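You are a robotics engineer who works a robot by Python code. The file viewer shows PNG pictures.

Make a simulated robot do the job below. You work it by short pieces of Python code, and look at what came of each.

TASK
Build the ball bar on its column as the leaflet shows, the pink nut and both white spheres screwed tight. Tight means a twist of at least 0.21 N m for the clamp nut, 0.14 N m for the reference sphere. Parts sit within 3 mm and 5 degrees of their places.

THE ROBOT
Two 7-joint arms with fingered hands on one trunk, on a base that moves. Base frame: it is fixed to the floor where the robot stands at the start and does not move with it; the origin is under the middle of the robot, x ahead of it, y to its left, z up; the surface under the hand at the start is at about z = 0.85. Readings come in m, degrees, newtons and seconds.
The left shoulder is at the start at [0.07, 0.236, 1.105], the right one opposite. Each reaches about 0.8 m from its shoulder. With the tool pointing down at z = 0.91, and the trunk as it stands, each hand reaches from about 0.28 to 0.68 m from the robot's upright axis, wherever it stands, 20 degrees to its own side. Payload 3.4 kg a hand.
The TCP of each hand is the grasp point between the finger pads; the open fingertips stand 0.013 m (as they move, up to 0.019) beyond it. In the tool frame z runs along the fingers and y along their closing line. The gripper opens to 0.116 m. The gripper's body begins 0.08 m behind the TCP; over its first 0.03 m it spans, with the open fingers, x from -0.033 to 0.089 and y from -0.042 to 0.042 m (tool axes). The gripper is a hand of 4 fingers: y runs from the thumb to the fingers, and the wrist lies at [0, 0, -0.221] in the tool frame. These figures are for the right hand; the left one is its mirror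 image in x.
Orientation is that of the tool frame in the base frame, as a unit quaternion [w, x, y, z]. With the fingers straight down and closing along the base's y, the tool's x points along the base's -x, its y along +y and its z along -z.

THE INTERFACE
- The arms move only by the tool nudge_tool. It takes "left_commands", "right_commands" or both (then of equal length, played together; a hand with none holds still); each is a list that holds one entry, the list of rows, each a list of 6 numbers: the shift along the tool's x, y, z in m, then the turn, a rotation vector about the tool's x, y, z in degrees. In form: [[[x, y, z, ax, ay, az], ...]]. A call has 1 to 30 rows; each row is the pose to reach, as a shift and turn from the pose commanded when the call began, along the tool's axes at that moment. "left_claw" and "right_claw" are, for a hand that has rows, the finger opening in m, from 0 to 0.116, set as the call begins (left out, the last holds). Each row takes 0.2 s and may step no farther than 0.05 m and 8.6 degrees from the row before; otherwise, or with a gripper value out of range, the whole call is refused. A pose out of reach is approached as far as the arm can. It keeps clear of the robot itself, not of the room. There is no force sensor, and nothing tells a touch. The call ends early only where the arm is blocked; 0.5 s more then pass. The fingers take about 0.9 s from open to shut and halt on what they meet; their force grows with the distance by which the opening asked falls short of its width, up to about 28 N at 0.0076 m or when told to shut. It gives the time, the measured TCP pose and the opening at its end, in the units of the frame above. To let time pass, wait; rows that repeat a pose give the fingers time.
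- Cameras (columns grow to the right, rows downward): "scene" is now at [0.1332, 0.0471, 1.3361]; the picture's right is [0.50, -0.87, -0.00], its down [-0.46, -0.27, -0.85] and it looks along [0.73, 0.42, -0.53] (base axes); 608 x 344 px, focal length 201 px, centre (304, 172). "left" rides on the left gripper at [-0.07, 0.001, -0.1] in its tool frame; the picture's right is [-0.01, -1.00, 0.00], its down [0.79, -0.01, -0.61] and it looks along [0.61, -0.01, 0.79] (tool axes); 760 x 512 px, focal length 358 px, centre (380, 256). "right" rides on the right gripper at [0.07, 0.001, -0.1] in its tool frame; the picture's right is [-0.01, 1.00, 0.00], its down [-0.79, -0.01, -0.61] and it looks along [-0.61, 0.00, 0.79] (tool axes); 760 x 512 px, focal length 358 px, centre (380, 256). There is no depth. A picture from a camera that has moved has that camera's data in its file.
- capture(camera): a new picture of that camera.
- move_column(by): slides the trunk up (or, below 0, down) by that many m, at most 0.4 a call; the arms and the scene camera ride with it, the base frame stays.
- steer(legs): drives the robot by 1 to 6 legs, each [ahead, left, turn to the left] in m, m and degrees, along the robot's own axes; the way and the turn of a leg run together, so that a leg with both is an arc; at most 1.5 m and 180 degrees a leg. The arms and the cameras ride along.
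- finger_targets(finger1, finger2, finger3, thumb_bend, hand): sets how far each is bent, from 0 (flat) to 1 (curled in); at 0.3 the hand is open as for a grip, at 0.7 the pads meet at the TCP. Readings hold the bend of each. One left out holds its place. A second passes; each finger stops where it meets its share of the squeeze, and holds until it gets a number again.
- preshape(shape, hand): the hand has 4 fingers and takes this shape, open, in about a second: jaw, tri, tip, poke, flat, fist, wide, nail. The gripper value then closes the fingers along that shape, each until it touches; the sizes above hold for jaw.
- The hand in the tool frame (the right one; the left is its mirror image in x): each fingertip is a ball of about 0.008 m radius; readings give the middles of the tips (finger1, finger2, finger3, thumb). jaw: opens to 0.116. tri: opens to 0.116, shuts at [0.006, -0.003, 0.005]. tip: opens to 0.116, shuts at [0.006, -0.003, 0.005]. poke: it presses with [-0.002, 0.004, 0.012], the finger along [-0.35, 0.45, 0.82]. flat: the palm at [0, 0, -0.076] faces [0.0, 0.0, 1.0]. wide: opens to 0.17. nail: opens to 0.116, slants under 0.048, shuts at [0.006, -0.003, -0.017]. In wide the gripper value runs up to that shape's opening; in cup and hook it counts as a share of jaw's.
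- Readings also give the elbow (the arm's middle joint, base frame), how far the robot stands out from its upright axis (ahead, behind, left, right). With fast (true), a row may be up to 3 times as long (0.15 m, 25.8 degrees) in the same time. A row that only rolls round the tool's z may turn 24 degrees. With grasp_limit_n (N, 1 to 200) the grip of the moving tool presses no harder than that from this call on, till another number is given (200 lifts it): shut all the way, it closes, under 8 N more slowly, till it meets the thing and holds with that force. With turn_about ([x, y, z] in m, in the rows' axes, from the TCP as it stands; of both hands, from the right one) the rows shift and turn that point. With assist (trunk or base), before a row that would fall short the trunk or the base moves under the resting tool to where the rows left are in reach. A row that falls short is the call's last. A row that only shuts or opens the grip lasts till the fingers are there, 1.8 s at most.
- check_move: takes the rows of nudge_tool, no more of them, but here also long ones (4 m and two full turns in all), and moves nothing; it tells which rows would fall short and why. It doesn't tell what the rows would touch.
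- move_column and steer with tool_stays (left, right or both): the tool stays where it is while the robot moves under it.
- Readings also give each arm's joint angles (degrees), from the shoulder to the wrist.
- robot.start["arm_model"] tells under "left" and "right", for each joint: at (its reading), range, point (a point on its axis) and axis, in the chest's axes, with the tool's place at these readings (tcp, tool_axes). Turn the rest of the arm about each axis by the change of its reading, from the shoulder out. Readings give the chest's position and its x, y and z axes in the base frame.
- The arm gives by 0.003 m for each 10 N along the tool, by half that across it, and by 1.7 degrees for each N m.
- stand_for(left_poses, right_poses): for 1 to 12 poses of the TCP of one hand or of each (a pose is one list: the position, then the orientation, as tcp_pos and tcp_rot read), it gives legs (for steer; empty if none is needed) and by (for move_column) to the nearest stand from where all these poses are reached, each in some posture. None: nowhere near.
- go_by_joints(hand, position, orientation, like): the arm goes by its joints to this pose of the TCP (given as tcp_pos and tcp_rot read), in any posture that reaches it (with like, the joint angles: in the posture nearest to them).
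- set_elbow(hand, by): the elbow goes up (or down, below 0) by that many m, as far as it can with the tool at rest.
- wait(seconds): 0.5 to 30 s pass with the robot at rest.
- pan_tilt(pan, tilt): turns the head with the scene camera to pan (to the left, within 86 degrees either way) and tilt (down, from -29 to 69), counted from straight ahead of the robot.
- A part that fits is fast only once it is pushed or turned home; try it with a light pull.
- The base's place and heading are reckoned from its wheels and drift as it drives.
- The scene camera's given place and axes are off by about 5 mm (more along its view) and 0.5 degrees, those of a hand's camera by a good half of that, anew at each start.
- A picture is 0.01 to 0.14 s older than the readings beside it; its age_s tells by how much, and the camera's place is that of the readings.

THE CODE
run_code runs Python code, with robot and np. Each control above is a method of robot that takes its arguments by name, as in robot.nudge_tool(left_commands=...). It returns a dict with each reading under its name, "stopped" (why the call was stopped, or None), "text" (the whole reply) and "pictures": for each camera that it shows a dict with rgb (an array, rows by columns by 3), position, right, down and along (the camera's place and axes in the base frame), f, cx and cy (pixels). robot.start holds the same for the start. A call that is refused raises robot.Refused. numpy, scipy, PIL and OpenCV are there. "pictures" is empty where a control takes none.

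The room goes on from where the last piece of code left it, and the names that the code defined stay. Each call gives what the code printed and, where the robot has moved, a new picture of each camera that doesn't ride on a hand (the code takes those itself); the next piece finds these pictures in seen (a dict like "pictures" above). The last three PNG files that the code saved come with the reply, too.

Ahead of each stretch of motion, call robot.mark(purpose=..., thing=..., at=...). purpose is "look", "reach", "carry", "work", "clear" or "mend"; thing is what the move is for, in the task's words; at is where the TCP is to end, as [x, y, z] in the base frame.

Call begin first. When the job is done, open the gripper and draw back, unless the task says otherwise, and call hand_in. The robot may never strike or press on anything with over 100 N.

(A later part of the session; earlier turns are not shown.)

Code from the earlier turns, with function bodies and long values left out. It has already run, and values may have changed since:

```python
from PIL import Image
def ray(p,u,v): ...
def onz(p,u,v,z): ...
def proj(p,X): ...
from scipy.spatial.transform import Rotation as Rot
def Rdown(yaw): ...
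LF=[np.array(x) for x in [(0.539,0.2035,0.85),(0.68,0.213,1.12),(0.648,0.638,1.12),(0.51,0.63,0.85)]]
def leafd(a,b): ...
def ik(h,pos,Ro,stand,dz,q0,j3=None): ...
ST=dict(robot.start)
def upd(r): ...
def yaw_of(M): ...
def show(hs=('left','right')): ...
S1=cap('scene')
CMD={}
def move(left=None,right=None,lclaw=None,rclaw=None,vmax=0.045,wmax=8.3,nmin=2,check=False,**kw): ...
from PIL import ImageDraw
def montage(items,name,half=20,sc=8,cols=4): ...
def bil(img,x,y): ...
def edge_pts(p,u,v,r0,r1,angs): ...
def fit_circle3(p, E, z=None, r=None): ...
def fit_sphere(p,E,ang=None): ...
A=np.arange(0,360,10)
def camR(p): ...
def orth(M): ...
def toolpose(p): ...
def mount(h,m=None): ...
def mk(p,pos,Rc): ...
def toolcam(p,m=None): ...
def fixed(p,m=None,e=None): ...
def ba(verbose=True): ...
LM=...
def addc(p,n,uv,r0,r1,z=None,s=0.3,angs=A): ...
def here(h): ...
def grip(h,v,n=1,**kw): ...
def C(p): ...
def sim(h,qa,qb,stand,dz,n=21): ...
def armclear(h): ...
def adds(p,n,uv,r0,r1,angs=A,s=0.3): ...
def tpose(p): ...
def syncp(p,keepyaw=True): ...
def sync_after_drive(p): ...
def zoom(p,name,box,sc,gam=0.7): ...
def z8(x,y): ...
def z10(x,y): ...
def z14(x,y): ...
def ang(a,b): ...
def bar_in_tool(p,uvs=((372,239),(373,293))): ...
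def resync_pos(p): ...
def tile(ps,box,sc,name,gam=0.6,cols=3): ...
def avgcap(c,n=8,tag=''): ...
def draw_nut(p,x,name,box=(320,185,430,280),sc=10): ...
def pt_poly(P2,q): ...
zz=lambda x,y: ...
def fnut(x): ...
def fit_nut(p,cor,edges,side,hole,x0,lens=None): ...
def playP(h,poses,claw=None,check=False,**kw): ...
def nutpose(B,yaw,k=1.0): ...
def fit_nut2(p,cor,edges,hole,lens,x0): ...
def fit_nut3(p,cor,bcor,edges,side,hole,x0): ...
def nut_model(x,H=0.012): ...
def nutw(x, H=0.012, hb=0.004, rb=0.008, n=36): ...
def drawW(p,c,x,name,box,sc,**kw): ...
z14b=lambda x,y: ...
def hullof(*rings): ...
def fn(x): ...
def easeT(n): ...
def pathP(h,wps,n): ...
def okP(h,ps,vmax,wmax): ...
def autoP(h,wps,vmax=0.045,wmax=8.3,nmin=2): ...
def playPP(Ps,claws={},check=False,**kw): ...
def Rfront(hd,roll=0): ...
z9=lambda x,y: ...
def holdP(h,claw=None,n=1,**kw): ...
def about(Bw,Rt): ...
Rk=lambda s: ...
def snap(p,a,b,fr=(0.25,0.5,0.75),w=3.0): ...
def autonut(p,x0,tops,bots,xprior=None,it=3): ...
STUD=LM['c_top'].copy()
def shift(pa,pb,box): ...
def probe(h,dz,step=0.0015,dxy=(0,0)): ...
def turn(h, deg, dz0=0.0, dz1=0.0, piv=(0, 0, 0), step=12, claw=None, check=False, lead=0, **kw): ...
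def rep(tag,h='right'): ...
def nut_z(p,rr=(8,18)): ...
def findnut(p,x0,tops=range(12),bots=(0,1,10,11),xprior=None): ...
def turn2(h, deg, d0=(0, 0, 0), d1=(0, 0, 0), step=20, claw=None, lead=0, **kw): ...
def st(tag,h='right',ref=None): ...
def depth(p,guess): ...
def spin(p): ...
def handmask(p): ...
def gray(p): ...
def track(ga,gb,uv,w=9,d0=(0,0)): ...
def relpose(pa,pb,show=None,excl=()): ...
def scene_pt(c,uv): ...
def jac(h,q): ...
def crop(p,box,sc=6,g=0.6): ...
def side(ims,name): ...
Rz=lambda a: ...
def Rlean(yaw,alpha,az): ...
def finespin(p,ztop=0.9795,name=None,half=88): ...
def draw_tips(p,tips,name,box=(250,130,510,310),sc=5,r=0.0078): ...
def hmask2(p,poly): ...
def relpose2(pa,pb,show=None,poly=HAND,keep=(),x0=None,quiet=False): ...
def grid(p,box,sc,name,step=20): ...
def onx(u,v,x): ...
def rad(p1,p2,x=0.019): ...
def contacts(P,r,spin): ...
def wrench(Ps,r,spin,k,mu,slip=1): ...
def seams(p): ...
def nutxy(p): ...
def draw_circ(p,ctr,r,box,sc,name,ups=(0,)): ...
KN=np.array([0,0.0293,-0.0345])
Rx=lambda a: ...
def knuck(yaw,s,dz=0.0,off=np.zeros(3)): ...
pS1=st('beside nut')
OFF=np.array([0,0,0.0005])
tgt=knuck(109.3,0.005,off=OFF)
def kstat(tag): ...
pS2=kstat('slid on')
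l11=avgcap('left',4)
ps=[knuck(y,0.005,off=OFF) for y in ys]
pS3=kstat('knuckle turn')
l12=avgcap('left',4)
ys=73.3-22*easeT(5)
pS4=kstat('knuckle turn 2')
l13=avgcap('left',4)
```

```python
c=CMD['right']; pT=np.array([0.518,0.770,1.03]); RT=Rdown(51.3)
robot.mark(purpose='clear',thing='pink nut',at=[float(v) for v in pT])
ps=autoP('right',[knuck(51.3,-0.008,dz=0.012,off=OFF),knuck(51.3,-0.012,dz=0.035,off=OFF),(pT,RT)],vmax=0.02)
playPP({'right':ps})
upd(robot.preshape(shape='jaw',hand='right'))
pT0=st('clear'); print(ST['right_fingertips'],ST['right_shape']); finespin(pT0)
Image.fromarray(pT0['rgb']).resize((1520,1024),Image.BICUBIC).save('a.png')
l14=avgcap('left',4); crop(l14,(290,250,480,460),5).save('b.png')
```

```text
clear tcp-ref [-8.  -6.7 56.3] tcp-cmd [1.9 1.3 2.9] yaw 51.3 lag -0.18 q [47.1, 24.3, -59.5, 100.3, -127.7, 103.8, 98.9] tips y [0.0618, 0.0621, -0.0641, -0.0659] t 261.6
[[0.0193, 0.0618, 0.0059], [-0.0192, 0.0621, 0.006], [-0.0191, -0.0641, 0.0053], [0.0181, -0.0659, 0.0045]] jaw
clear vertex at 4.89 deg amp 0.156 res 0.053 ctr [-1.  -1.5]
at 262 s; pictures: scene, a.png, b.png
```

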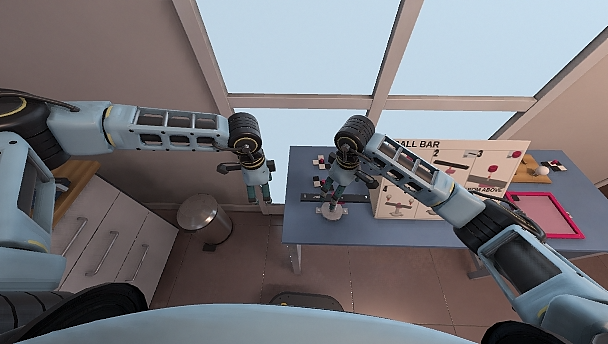

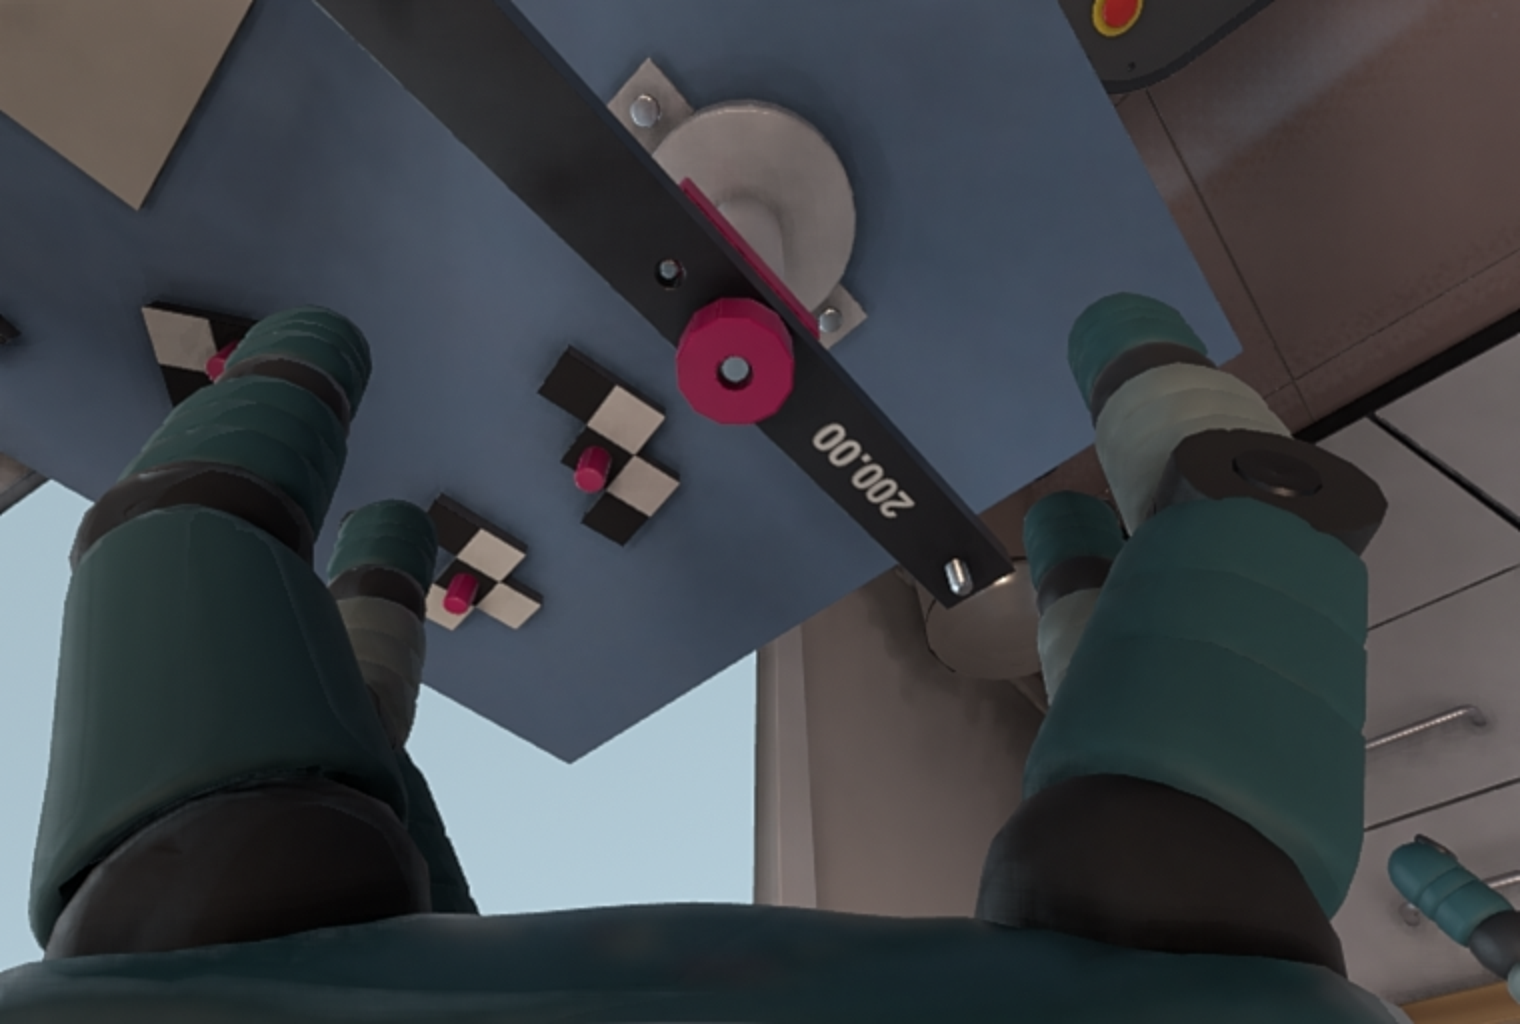

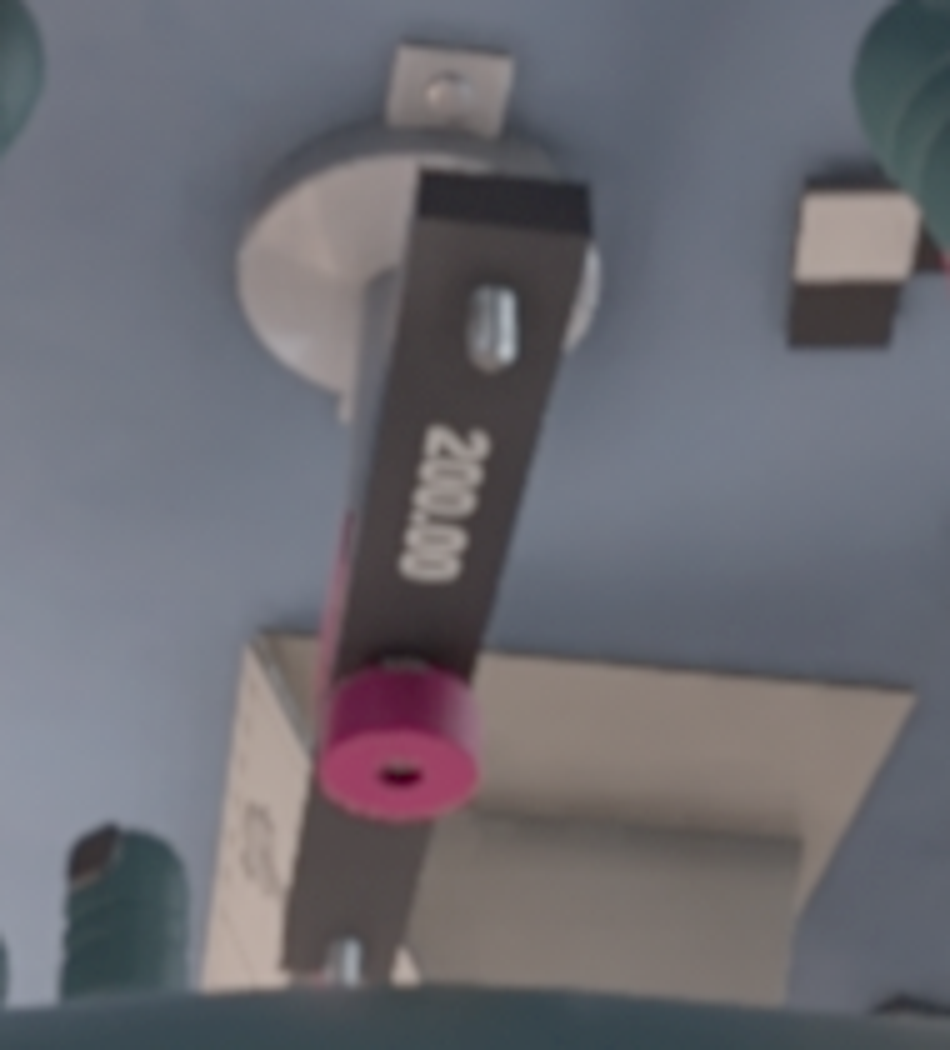

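```python
print(LF); show()
def pose_eval(h,pos,yaw,stand,dz,q0,j3=None):
    q,e,pts=ik(h,np.array(pos),Rdown(yaw),stand,dz,np.array(q0,float),j3)
    return np.round(q),round(e,2),round(leafd(pts[1],pts[3]),3),round(leafd(pts[3],pts[5]),3),round(leafd(pts[5],np.array(pos)),3),np.round(pts[3],2)
qL=np.array(ST['left_joint angles']); qR=np.array(ST['right_joint angles'])
SL=LM['t_sL']; SR=LM['t_sR']
for stand in [(0.3385,0.0442,0),(0.30,-0.0,0),(0.19,-0.10,8),(0.20,-0.15,12),(0.21,-0.2,18),(0.3,0.0,10),(0.3,0,-8)]:
    for dz in (0.1,0.26):
        print(stand,dz)
        for j3 in (-70,-110):
            print('   L',j3,pose_eval('left',SL,0,stand,dz,qL,j3))
        print('   R',pose_eval('right',SR,0,stand,dz,qR,-60))
```

```text
[array([0.539 , 0.2035, 0.85  ]), array([0.68 , 0.213, 1.12 ]), array([0.648, 0.638, 1.12 ]), array([0.51, 0.63, 0.85])]
left [0.4943 0.9994 1.0453] yaw 99.8 z [-0.0023 -0.0059 -1.    ] gap 0.0594 q [94.7, 44.3, -113.2, 113.7, -95.0, 70.2, 79.9] elb [0.3656, 1.2599, 1.3733]
right [0.5206 0.7714 1.0335] yaw 51.2 z [ 0.0044 -0.0045 -1.    ] gap 0.1147 q [47.1, 24.3, -59.5, 100.3, -127.7, 103.8, 98.9] elb [0.3475, 0.5247, 1.2027]
base [0.0769, 0.8496, -0.3] chest [0.0823, 0.8527, 1.3656] t 261.6
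(0.3385, 0.0442, 0) 0.1
   L -70 (array([  56.,   25.,  -70.,  105., -119.,  101.,  -19.]), np.float64(0.0), np.float64(0.014), np.float64(0.004), np.float64(0.136), array([0.63, 0.37, 1.07]))
   L -110 (array([  93.,   25., -110.,  105.,  -92.,   71.,  -11.]), np.float64(0.0), np.float64(0.091), np.float64(0.046), np.float64(0.136), array([0.67, 0.37, 1.21]))
   R (array([  48.,   33.,  -60.,  109., -122.,  104.,  153.]), np.float64(0.0), np.float64(0.489), np.float64(0.289), np.float64(0.289), array([ 0.6 , -0.32,  1.05]))
(0.3385, 0.0442, 0) 0.26
   L -70 (array([  38.,   19.,  -70.,   85., -138.,   85.,  -30.]), np.float64(0.0), np.float64(0.1), np.float64(0.018), np.float64(0.137), array([0.58, 0.34, 1.16]))
   L -110 (array([  69.,   19., -110.,   85., -110.,   63.,  -15.]), np.float64(0.0), np.float64(0.141), np.float64(0.061), np.float64(0.136), array([0.65, 0.34, 1.26]))
   R (array([  31.,   26.,  -60.,   90., -140.,   86.,  141.]), np.float64(0.0), np.float64(0.514), np.float64(0.289), np.float64(0.289), array([ 0.55, -0.29,  1.15]))
(0.3, -0.0, 0) 0.1
   L -70 (array([  59.,   31.,  -70.,  100., -115.,   97.,  -27.]), np.float64(0.0), np.float64(0.059), np.float64(0.003), np.float64(0.137), array([0.59, 0.35, 1.09]))
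   L -110 (array([  93.,   31., -110.,  100.,  -91.,   71.,  -21.]), np.float64(0.0), np.float64(0.104), np.float64(0.036), np.float64(0.137), array([0.62, 0.35, 1.21]))
   R (array([  51.,   21.,  -60.,   95., -125.,  104.,  150.]), np.float64(0.0), np.float64(0.517), np.float64(0.289), np.float64(0.289), array([ 0.58, -0.31,  1.05]))
(0.3, -0.0, 0) 0.26
   L -70 (array([  42.,   23.,  -70.,   81., -132.,   81.,  -37.]), np.float64(0.0), np.float64(0.134), np.float64(0.036), np.float64(0.137), array([0.55, 0.32, 1.18]))
   L -110 (array([  70.,   23., -110.,   81., -106.,   61.,  -25.]), np.float64(0.0), np.float64(0.16), np.float64(0.063), np.float64(0.137), array([0.61, 0.32, 1.27]))
   R (array([  37.,   14.,  -60.,   75., -142.,   86.,  139.]), np.float64(0.0), np.float64(0.512), np.float64(0.289), np.float64(0.289), array([ 0.54, -0.28,  1.16]))
(0.19, -0.1, 8) 0.1
   L -70 (array([  69.,   16.,  -70.,   58., -114.,   91.,  -59.]), np.float64(0.0), np.float64(0.183), np.float64(0.075), np.float64(0.137), array([0.47, 0.23, 1.12]))
   L -110 (array([  90.,   16., -110.,   58.,  -79.,   73.,  -57.]), np.float64(0.0), np.float64(0.206), np.float64(0.079), np.float64(0.137), array([0.49, 0.23, 1.2 ]))
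   R (array([  64.,    4.,  -60.,   55., -127.,   96.,  140.]), np.float64(0.0), np.float64(0.507), np.float64(0.289), np.float64(0.289), array([ 0.54, -0.28,  1.1 ]))
(0.19, -0.1, 8) 0.26
   L -70 (array([  61.,   -6.,  -70.,   11., -118.,   66.,  -79.]), np.float64(0.18), np.float64(0.261), np.float64(0.115), np.float64(0.135), array([0.47, 0.12, 1.25]))
   L -110 (array([  65.,   -6., -110.,   11.,  -78.,   63.,  -79.]), np.float64(0.18), np.float64(0.261), np.float64(0.115), np.float64(0.135), array([0.47, 0.12, 1.25]))
   R (array([  59.,  -14.,  -60.,   11., -132.,   67.,  124.]), np.float64(0.6), np.float64(0.469), np.float64(0.291), np.float64(0.291), array([ 0.51, -0.2 ,  1.25]))
(0.2, -0.15, 12) 0.1
   L -70 (array([  70.,   16.,  -70.,   56., -114.,   90.,  -66.]), np.float64(0.0), np.float64(0.197), np.float64(0.088), np.float64(0.137), array([0.46, 0.2 , 1.12]))
   L -110 (array([  89.,   16., -110.,   56.,  -79.,   73.,  -64.]), np.float64(0.0), np.float64(0.219), np.float64(0.09), np.float64(0.137), array([0.47, 0.2 , 1.19]))
   R (array([  64.,    2.,  -60.,   54., -128.,   96.,  145.]), np.float64(0.0), np.float64(0.521), np.float64(0.289), np.float64(0.289), array([ 0.56, -0.3 ,  1.1 ]))
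(0.2, -0.15, 12) 0.26
   L -70 (array([  62.,   -5.,  -70.,   11., -118.,   66.,  -85.]), np.float64(0.49), np.float64(0.276), np.float64(0.121), np.float64(0.133), array([0.46, 0.09, 1.25]))
   L -110 (array([  66.,   -5., -110.,   11.,  -78.,   62.,  -84.]), np.float64(0.49), np.float64(0.276), np.float64(0.121), np.float64(0.133), array([0.46, 0.09, 1.25]))
   R (array([  59.,  -15.,  -60.,   11., -133.,   67.,  129.]), np.float64(0.65), np.float64(0.485), np.float64(0.292), np.float64(0.292), array([ 0.52, -0.23,  1.25]))
(0.21, -0.2, 18) 0.1
   L -70 (array([  72.,   10.,  -70.,   45., -114.,   89.,  -75.]), np.float64(0.0), np.float64(0.222), np.float64(0.105), np.float64(0.137), array([0.45, 0.14, 1.13]))
   L -110 (array([  88.,   10., -110.,   45.,  -77.,   74.,  -74.]), np.float64(0.0), np.float64(0.239), np.float64(0.106), np.float64(0.137), array([0.46, 0.15, 1.19]))
   R (array([  64.,    4.,  -60.,   56., -127.,   96.,  151.]), np.float64(0.0), np.float64(0.536), np.float64(0.289), np.float64(0.289), array([ 0.59, -0.32,  1.1 ]))
(0.21, -0.2, 18) 0.26
   L -70 (array([  62.,   -6.,  -70.,   11., -118.,   64.,  -90.]), np.float64(1.64), np.float64(0.302), np.float64(0.125), np.float64(0.129), array([0.45, 0.07, 1.25]))
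   L -110 (array([  66.,   -6., -110.,   11.,  -78.,   60.,  -89.]), np.float64(1.64), np.float64(0.302), np.float64(0.125), np.float64(0.129), array([0.45, 0.07, 1.25]))
   R (array([  59.,  -14.,  -60.,   11., -133.,   67.,  134.]), np.float64(0.44), np.float64(0.497), np.float64(0.291), np.float64(0.291), array([ 0.54, -0.25,  1.25]))
(0.3, 0.0, 10) 0.1
   L -70 (array([  60.,   15.,  -70.,   88., -120.,   99.,  -35.]), np.float64(0.0), np.float64(0.084), np.float64(0.014), np.float64(0.137), array([0.55, 0.33, 1.08]))
   L -110 (array([  93.,   15., -110.,   88.,  -86.,   71.,  -28.]), np.float64(0.0), np.float64(0.124), np.float64(0.038), np.float64(0.137), array([0.59, 0.33, 1.21]))
   R (array([  50.,   38.,  -60.,  107., -119.,  101.,  158.]), np.float64(0.0), np.float64(0.51), np.float64(0.289), np.float64(0.289), array([ 0.62, -0.34,  1.07]))
(0.3, 0.0, 10) 0.26
   L -70 (array([  44.,    8.,  -70.,   67., -136.,   82.,  -46.]), np.float64(0.0), np.float64(0.163), np.float64(0.051), np.float64(0.137), array([0.52, 0.29, 1.18]))
   L -110 (array([  69.,    8., -110.,   67., -102.,   62.,  -34.]), np.float64(0.0), np.float64(0.172), np.float64(0.064), np.float64(0.137), array([0.57, 0.3 , 1.26]))
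   R (array([  34.,   30.,  -60.,   88., -136.,   84.,  147.]), np.float64(0.0), np.float64(0.529), np.float64(0.289), np.float64(0.289), array([ 0.58, -0.31,  1.17]))
(0.3, 0, -8) 0.1
   L -70 (array([  58.,   44.,  -70.,  109., -112.,   94.,  -22.]), np.float64(0.0), np.float64(0.043), np.float64(0.004), np.float64(0.137), array([0.61, 0.37, 1.1 ]))
   L -110 (array([  93.,   44., -110.,  109.,  -94.,   72.,  -16.]), np.float64(0.0), np.float64(0.092), np.float64(0.038), np.float64(0.136), array([0.64, 0.36, 1.21]))
   R (array([  52.,    8.,  -60.,   85., -131.,  105.,  143.]), np.float64(0.0), np.float64(0.505), np.float64(0.289), np.float64(0.289), array([ 0.56, -0.29,  1.05]))
(0.3, 0, -8) 0.26
   L -70 (array([  40.,   35.,  -70.,   90., -130.,   79.,  -30.]), np.float64(0.0), np.float64(0.115), np.float64(0.03), np.float64(0.137), array([0.58, 0.34, 1.19]))
   L -110 (array([  70.,   35., -110.,   90., -109.,   59.,  -19.]), np.float64(0.0), np.float64(0.158), np.float64(0.066), np.float64(0.136), array([0.64, 0.33, 1.27]))
   R (array([  39.,    2.,  -60.,   63., -146.,   85.,  132.]), np.float64(0.0), np.float64(0.493), np.float64(0.289), np.float64(0.289), array([ 0.52, -0.25,  1.16]))
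at 262 s; pictures: none, as the robot has not moved
```

```python
for stand in [(0.25,0,3),(0.23,0,0),(0.22,0,0),(0.22,-0.01,0),(0.215,-0.02,3),(0.24,0.0,5)]:
    for dz in (0.26,):
        print(stand,dz)
        for j3 in (-70,-95,-120):
            print('   L',j3,*pose_eval('left',SL,0,stand,dz,qL,j3))
        print('   R',*pose_eval('right',SR,0,stand,dz,qR,-60))
print(ST['trunk travel left (down, up)'])
# older pictures of the tray
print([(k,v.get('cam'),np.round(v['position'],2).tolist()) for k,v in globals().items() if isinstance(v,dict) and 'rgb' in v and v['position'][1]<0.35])
```

```text
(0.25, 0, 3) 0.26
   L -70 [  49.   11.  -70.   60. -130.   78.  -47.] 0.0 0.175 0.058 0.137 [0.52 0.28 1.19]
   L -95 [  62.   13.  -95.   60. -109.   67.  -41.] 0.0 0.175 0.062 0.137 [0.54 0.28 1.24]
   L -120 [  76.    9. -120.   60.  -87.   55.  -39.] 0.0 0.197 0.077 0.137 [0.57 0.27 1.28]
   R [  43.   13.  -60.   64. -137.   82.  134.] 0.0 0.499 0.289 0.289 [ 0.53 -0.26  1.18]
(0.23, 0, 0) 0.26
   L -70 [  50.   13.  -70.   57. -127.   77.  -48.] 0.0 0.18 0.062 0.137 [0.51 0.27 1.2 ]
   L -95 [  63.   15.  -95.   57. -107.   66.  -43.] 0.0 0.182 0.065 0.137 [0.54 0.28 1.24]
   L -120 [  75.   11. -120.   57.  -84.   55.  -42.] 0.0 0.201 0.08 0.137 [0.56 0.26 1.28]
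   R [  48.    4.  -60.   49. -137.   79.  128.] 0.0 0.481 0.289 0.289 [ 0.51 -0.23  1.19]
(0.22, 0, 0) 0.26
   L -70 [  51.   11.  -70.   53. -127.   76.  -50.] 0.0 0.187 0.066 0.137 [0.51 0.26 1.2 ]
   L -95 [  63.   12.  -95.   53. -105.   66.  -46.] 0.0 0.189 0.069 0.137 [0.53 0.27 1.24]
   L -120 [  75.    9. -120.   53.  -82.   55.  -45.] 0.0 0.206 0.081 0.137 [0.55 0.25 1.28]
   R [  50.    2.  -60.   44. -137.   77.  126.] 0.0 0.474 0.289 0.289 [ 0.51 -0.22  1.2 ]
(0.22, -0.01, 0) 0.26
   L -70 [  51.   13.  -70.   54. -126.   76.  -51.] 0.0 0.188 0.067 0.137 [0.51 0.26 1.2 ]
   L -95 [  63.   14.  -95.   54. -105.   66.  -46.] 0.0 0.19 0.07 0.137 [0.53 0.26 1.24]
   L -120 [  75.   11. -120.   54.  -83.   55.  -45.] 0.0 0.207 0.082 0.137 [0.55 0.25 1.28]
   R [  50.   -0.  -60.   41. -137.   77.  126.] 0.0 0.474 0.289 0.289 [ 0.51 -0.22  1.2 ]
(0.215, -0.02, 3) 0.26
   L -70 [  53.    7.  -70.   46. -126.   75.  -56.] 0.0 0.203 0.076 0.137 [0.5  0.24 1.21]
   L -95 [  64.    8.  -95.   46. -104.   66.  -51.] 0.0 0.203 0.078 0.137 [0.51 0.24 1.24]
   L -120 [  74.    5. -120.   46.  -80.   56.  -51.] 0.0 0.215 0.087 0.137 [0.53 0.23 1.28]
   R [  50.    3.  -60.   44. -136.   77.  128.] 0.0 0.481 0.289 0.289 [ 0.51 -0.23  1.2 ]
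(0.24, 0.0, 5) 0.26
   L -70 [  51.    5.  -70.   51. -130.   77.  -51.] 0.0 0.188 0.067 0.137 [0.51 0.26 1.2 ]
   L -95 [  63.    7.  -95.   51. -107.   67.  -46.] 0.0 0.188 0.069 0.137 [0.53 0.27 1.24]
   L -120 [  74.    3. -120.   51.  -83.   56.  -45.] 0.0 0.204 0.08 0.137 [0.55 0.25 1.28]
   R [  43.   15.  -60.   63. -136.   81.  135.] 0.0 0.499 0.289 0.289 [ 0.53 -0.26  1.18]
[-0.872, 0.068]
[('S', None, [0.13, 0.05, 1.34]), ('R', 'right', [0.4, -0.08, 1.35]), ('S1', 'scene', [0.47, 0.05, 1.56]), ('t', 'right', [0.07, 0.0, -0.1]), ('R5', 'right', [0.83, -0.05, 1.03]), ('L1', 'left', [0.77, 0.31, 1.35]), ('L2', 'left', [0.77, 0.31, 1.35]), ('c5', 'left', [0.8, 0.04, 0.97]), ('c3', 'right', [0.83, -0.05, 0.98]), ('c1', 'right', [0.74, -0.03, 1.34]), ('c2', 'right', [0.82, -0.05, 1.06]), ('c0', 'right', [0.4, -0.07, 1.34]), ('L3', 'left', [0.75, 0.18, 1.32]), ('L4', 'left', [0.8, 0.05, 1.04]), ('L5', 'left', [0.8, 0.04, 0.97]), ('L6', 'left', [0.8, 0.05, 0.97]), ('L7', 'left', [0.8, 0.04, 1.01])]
at 262 s; pictures: none, as the robot has not moved
```

```python
ims=[]
for nm in ('R5','L4','L5','L7','c2','c3'):
    p=globals()[nm]; c=fixed(p)
    for X in (SL,SR):
        if (X-c['position'])@c['along']<=0.02: continue
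        u,v=proj(c,X); L=np.linalg.norm(X-c['position']); w=int(0.05/L*358)
        if 20<u<740 and 20<v<490:
            box=(int(u-w),int(v-w),int(u+w),int(v+w)); im=crop(p,box,1,g=0.8).resize((450,450),Image.BICUBIC); ImageDraw.Draw(im).text((5,5),nm+(' L' if X is SL else ' R'),fill='yellow'); ims.append(im)
print(len(ims))
o=Image.new('RGB',(450*3,450*((len(ims)+2)//3)))
for i,im in enumerate(ims): o.paste(im,(450*(i%3),450*(i//3)))
o.save('a.png')
c=S1; u,v=proj(c,(SL+SR)/2); crop(S1,(int(u-50),int(v-30),int(u+50),int(v+30)),12,g=0.8).save('b.png')
```

```text
6
at 262 s; pictures: a.png, b.png
```

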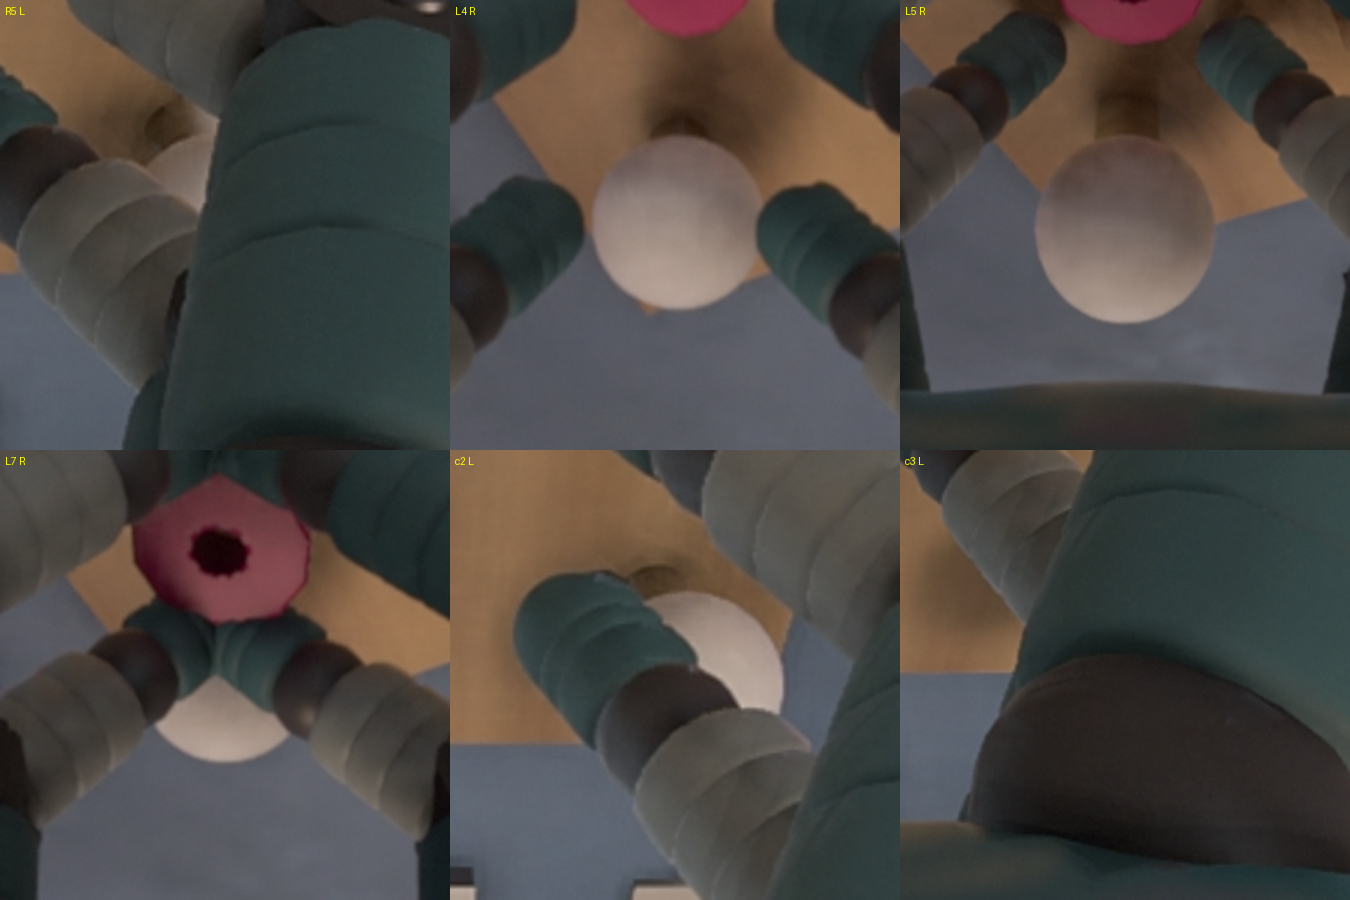

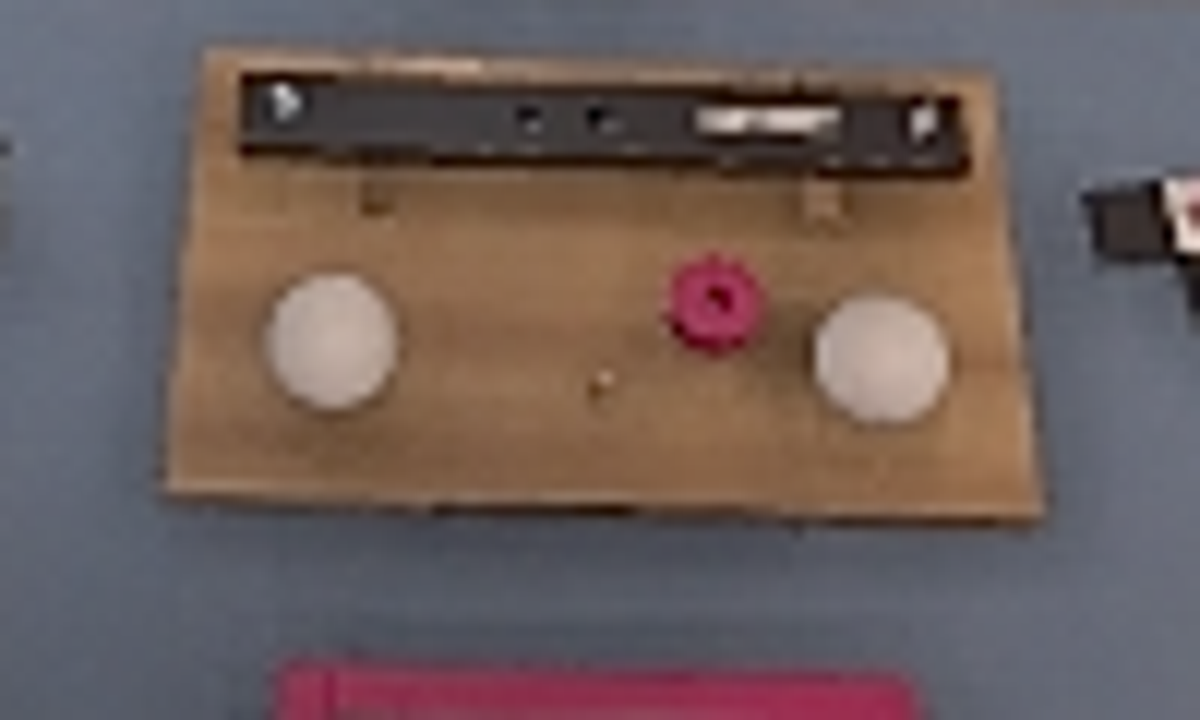

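```python
B0=np.array(ST['robot x, y, heading']); STAND=np.array([0.22,0.0])
dL=SL[:2]-STAND; dR=SR[:2]-STAND
Lw=(B0[0]+dL[0],B0[1]+dL[1],1.19,0); Rw=(B0[0]+dR[0],B0[1]+dR[1],1.19,180)
CMD['right']['yaw']=51.3
robot.mark(purpose='reach',thing='white spheres',at=[float(v) for v in SR])
move(left=[Lw],right=[(0.535,0.772,1.10,90),Rw],check=True)
move(left=[Lw],right=[(0.535,0.772,1.10,90),Rw],lclaw=0.066,rclaw=0.066)
show(); print(armclear('left'),armclear('right'))
```

```text
19 rows: every row is in reach
left fingertips at the last pose, as now bent (base frame): [[0.62, 0.981, 1.187], [0.582, 0.981, 1.187], [0.582, 0.905, 1.186], [0.62, 0.905, 1.186]]
right fingertips at the last pose, as now bent (base frame): [[0.629, 0.723, 1.186], [0.591, 0.723, 1.186], [0.591, 0.85, 1.187], [0.628, 0.851, 1.187]]
left [0.6024 0.942  1.1907] yaw -0.1 z [ 0.004 -0.    -1.   ] gap 0.0647 q [102.1, 25.9, -98.2, 82.6, -79.1, 88.5, -33.9] elb [0.4068, 1.1781, 1.4132]
right [0.6111 0.7851 1.1923] yaw 179.9 z [ 0.002 -0.004 -1.   ] gap 0.0656 q [85.1, 17.8, -73.8, 75.6, -98.7, 103.1, -34.1] elb [0.4191, 0.5544, 1.3515]
base [0.0769, 0.8496, -0.3] chest [0.0832, 0.8528, 1.3654] t 266.5
(np.float64(0.6625173516791555), np.float64(0.4261440868086855)) (np.float64(0.32977427402411696), np.float64(0.29680854909257054))
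at 267 s; pictures: scene
```

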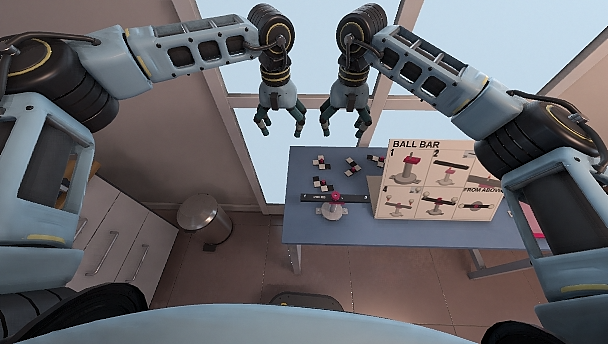

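```python
cL=avgcap('left',4,'cL'); cR2=avgcap('right',4,'cR2')
offs={h:(tpose(p)[0]-CMD[h]['p'],(yaw_of(tpose(p)[1])-CMD[h]['yaw']+180)%360-180) for h,p in (('left',cL),('right',cR2))}; print(offs)
B0=np.array(ST['robot x, y, heading']); d=STAND-B0[:2]; a=np.radians(B0[2]); leg=[float(d@[np.cos(a),np.sin(a)]),float(d@[-np.sin(a),np.cos(a)]),0.0]; print(leg)
r=upd(robot.steer(legs=[leg])); show()
tL=avgcap('left',6,'tL'); tR=avgcap('right',6,'tR')
side([Image.fromarray(tL['rgb']),Image.fromarray(tR['rgb'])],'a.png')
```

```text
{'left': (array([-0.001 , -0.0012,  0.0005]), np.float64(-0.07541027906802356)), 'right': (array([-0.0006,  0.001 ,  0.0021]), np.float64(-0.15180848079026532))}
[0.14754651329178087, -0.8488390874691376, 0.0]
left [0.7454 0.0815 1.191 ] yaw -0.1 z [ 0.002 -0.004 -1.   ] gap 0.0647 q [102.1, 25.9, -98.1, 82.6, -79.0, 88.4, -33.8] elb [0.5471, 0.3168, 1.4186]
right [ 0.7533 -0.0754  1.1919] yaw 179.7 z [-0.    -0.004 -1.   ] gap 0.0656 q [85.0, 17.8, -73.8, 75.8, -98.7, 103.1, -33.9] elb [0.5575, -0.3047, 1.351]
base [0.2242, -0.014, -0.6] chest [0.227, -0.0062, 1.3668] t 271.5
at 271 s; pictures: scene, a.png
```

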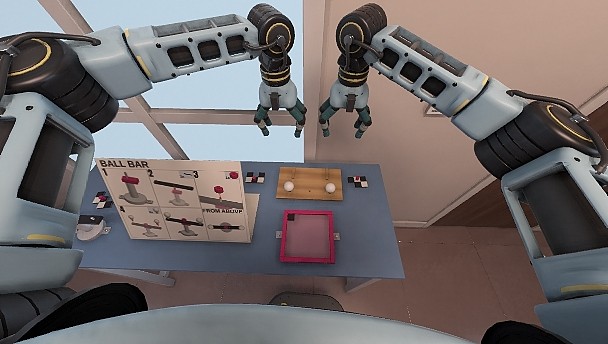

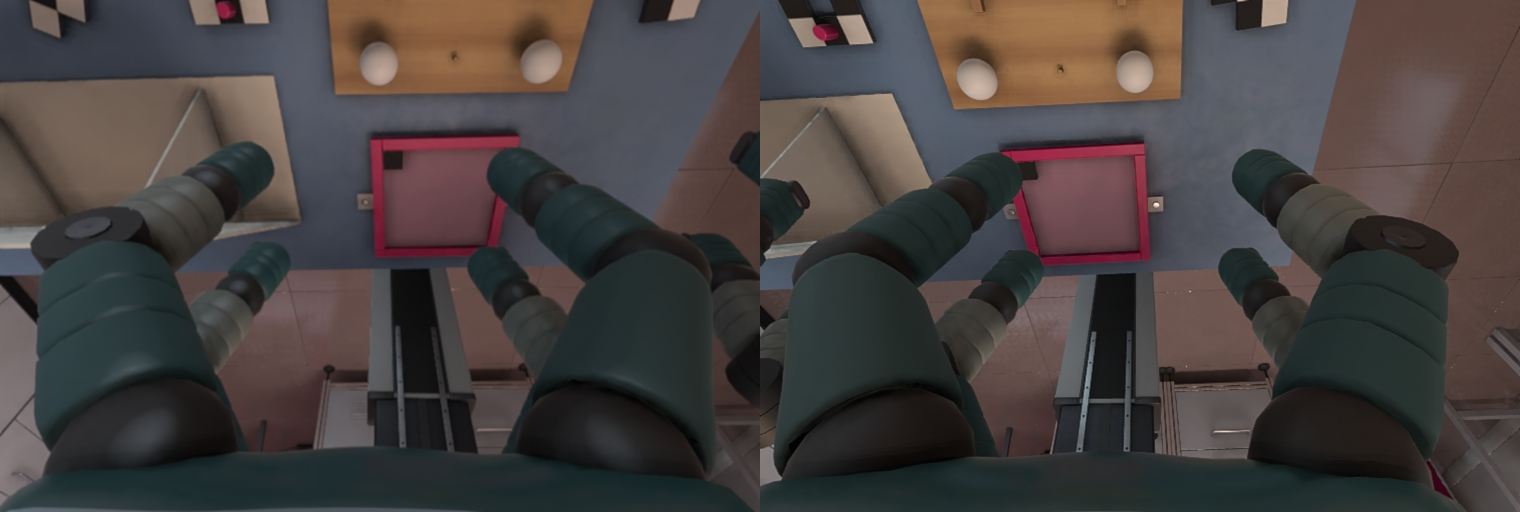

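```python
def resync(h,p):
    tp,y=sync_after_drive(p); CMD[h]=dict(p=tp-offs[h][0],yaw=y-offs[h][1],R=Rdown(y-offs[h][1]))
resync('left',tL); resync('right',tR); print(CMD['left']['p'],CMD['left']['yaw'],CMD['right']['p'],CMD['right']['yaw'])
def sph(p,uv,r0,r1,angs=A):
    c=fixed(p); E=edge_pts(p,*uv,r0,r1,angs); o=fit_sphere(c,E); d=ray(c,*o[0]); return c,d,o
res={}
for nm,p,uv in [('L',tL,(378,63)),('R',tL,(541,61)),('L',tR,(217,79)),('R',tR,(375,72))]:
    c,d,o=sph(p,uv,14,28); X=c['position']+d*(0.8905-c['position'][2])/d[2]; res.setdefault(nm,[]).append((c['position'],d))
    print(nm,p['tag'],np.round(X,4),'r',round(np.sin(o[1])*np.linalg.norm(X-c['position'])*1000,2),round(o[2],2))
def meet(rs):
    A_=sum(np.eye(3)-np.outer(d,d) for o,d in rs); b=sum((np.eye(3)-np.outer(d,d))@o for o,d in rs); return np.linalg.solve(A_,b)
for k in res: print(k,meet(res[k]))
print('leaflet top corner',meet([(fixed(tL)['position'],ray(fixed(tL),200,89)),(fixed(tR)['position'],ray(fixed(tR),63,108))]))
print('leaflet back corner',onz(fixed(tL),274,75,0.852),'front corner',onz(fixed(tL),300,221,0.852))
```

```text
[0.7464 0.0832 1.1898] -0.0334481193079057 [ 0.7529 -0.0769  1.1895] 179.79373881636062
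L tL [0.7432 0.0854 0.8905] r 18.86 0.1
R tL [ 0.7478 -0.0744  0.8905] r 18.88 0.12
L tR [0.7439 0.0849 0.8905] r 18.95 0.06
R tR [ 0.7485 -0.0756  0.8905] r 18.85 0.1
L [0.7433 0.0854 0.8892]
R [ 0.7476 -0.0756  0.8875]
leaflet top corner [0.7095 0.2872 0.855 ]
leaflet back corner [0.7241 0.202  0.852 ] front corner [0.5335 0.1964 0.852 ]
at 271 s; pictures: none, as the robot has not moved
```

```python
LF=[x+np.array([-0.003,-0.008,0]) for x in LF]
SL2=np.array([0.7435,0.0852,0.8895]); SR2=np.array([0.748,-0.075,0.8895])
robot.mark(purpose='reach',thing='white spheres',at=[float(v) for v in SL2])
Lw=(SL2[0]+0.001,SL2[1]+0.001,0.95,0); Rw=(SR2[0]+0.0005,SR2[1]-0.001,0.95,180)
move(left=[(Lw[0],Lw[1],0.89,0)],right=[(Rw[0],Rw[1],0.89,180)],check=True)
move(left=[Lw],right=[Rw],lclaw=0.056,rclaw=0.056)
show(); print(armclear('left'),armclear('right'))
tL1=st('tL1','left',SL2); tR1=st('tR1','right',SR2)
side([Image.fromarray(tL1['rgb']),Image.fromarray(tR1['rgb'])],'a.png')
```

```text
9 rows: every row is in reach
left fingertips at the last pose, as now bent (base frame): [[0.763, 0.123, 0.887], [0.725, 0.123, 0.887], [0.725, 0.041, 0.887], [0.763, 0.041, 0.887]]
right fingertips at the last pose, as now bent (base frame): [[0.768, -0.117, 0.888], [0.73, -0.118, 0.888], [0.73, -0.037, 0.887], [0.767, -0.036, 0.887]]
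left [0.7437 0.0828 0.9503] yaw -0.2 z [-0.    -0.004 -1.   ] gap 0.0551 q [77.9, 19.4, -108.1, 70.3, -93.9, 65.2, -36.1] elb [0.5538, 0.2882, 1.302]
right [ 0.7468 -0.0776  0.9546] yaw 179.7 z [-0.    -0.002 -1.   ] gap 0.0557 q [65.0, 14.3, -86.1, 64.3, -111.4, 77.6, -38.7] elb [0.5371, -0.2872, 1.2525]
base [0.2241, -0.014, -0.6] chest [0.2267, -0.0086, 1.366] t 273.6
(np.float64(0.2142919497264911), np.float64(0.11009443466682768)) (np.float64(0.5293050307981694), np.float64(0.2955012122287197))
tL1 tcp-ref [-0.1 -2.  60.1] tcp-cmd [-1.1 -3.  -0.4] yaw 0.0 lag -0.18 q [77.9, 19.4, -108.1, 70.3, -93.9, 65.2, -36.1] tips y [0.0356, 0.036, -0.0363, -0.0348] t 273.6
tR1 tcp-ref [-1.1 -2.4 64.5] tcp-cmd [-1.6 -1.4  4. ] yaw 180.0 lag -0.36 q [65.0, 14.3, -86.1, 64.3, -111.4, 77.6, -38.7] tips y [0.0363, 0.0368, -0.0363, -0.0352] t 273.6
at 274 s; pictures: scene, a.png
```

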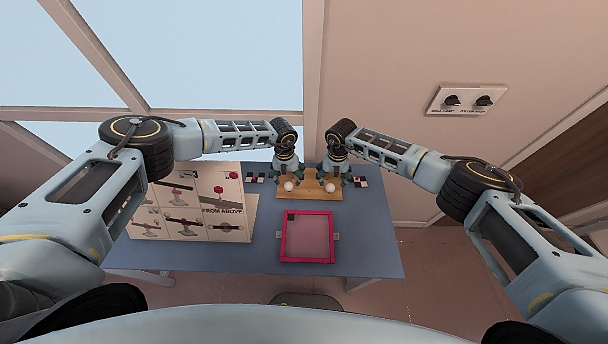

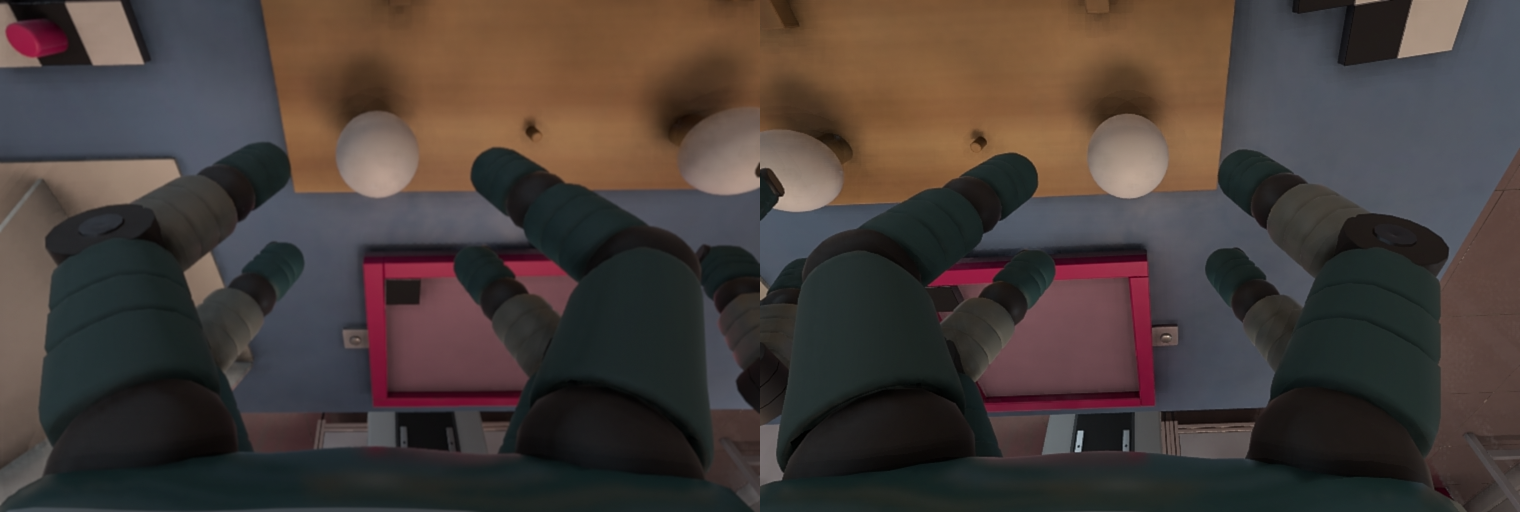

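```python
def sph_tool(p,uv,r0,r1,angs=A,R=0.019):
    t=toolcam(p); E=edge_pts(p,*uv,r0,r1,angs); o=fit_sphere(t,E); d=ray(t,*o[0]); X=t['position']+d*R/np.sin(o[1]); return X*1000,o
for nm,p,uv,rs in [('L',tL1,(377,154),res['L']),('R',tR1,(367,156),res['R'])]:
    X,o=sph_tool(p,uv,33,52); tp,Rm=tpose(p); c=fixed(p); rs2=rs+[(c['position'],ray(c,*o[0]))]; W=meet(rs2)
    print(nm,'tool',np.round(X,2),round(o[2],2),'room',np.round(tp+Rm@X/1000,4),'tri',np.round(W,4),'r',np.sin(o[1])*np.linalg.norm(W-c['position']))
grid(tL1,(640,80,760,210),7,'a.png',10); grid(tR1,(0,100,120,230),7,'b.png',10)
```

```text
L tool [-0.62  1.94 59.98] 0.15 room [0.7442 0.0849 0.8896] tri [0.7435 0.0853 0.8889] r 0.019110081313348244
R tool [ 1.94 -1.57 63.09] 0.09 room [ 0.7488 -0.076   0.8909] tri [ 0.7475 -0.0757  0.8873] r 0.01941492239207278
at 274 s; pictures: a.png, b.png
```

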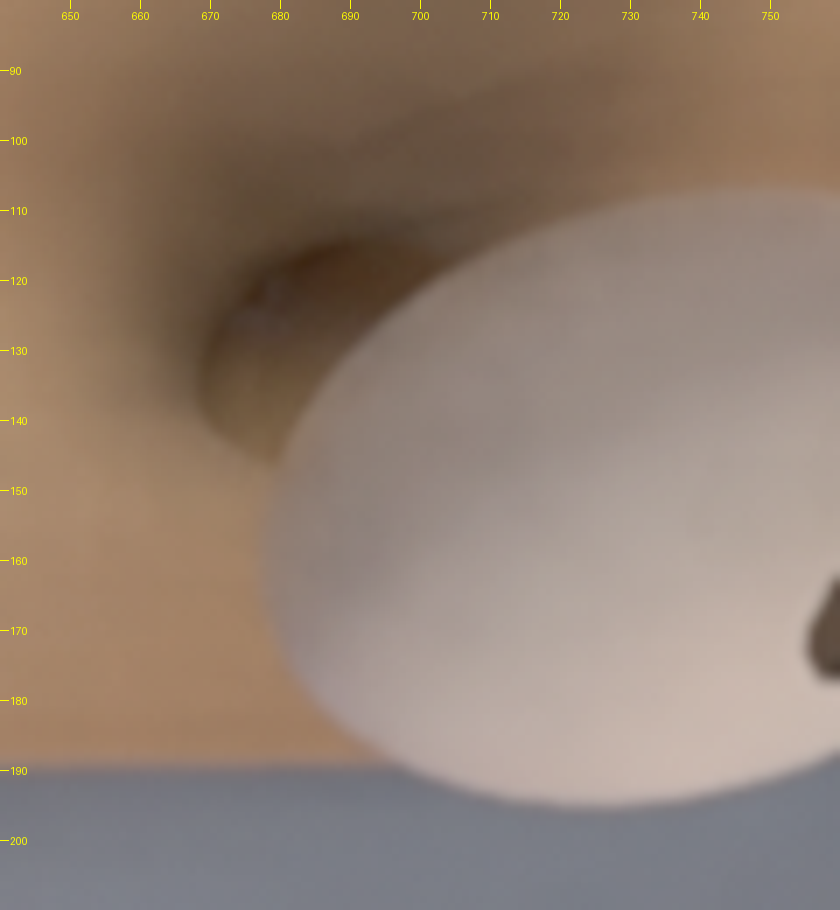

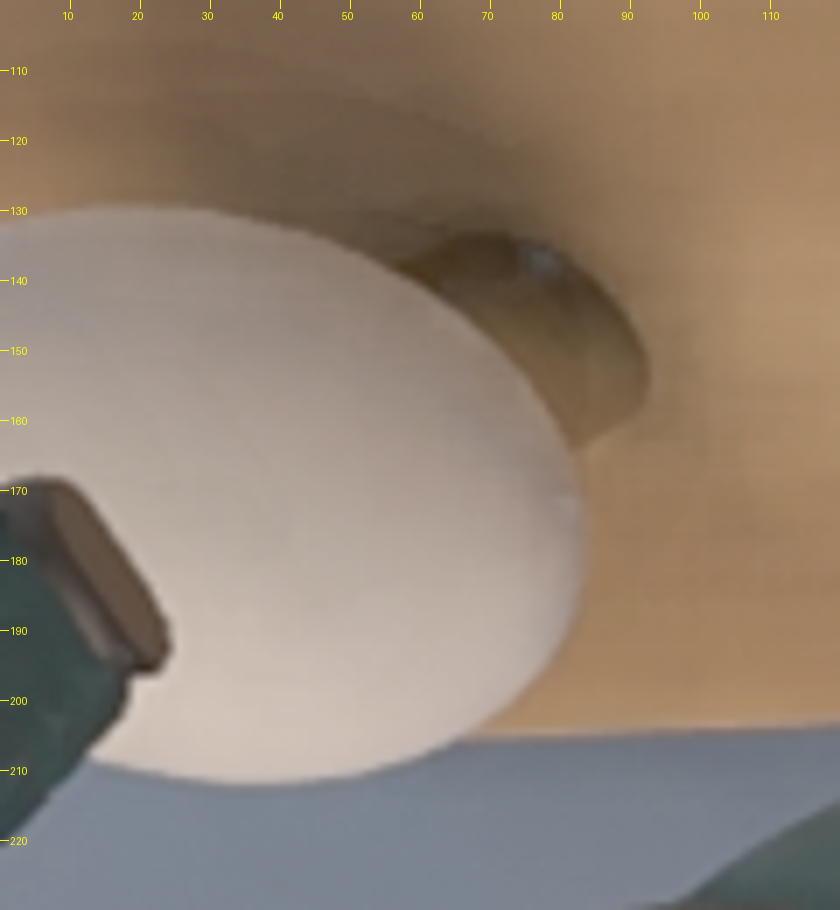

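```python
import inspect
print(offs)
pl=avgcap('left',4); pr=avgcap('right',4); ps=avgcap('scene',4)
side([Image.fromarray(pl['rgb']),Image.fromarray(pr['rgb'])],'a.png')
crop(ps,(0,0,608,344),2,0.8).save('b.png')
```

```text
{'left': (array([-0.001 , -0.0012,  0.0005]), np.float64(-0.07541027906802356)), 'right': (array([-0.0006,  0.001 ,  0.0021]), np.float64(-0.15180848079026532))}
at 274 s; pictures: a.png, b.png
```

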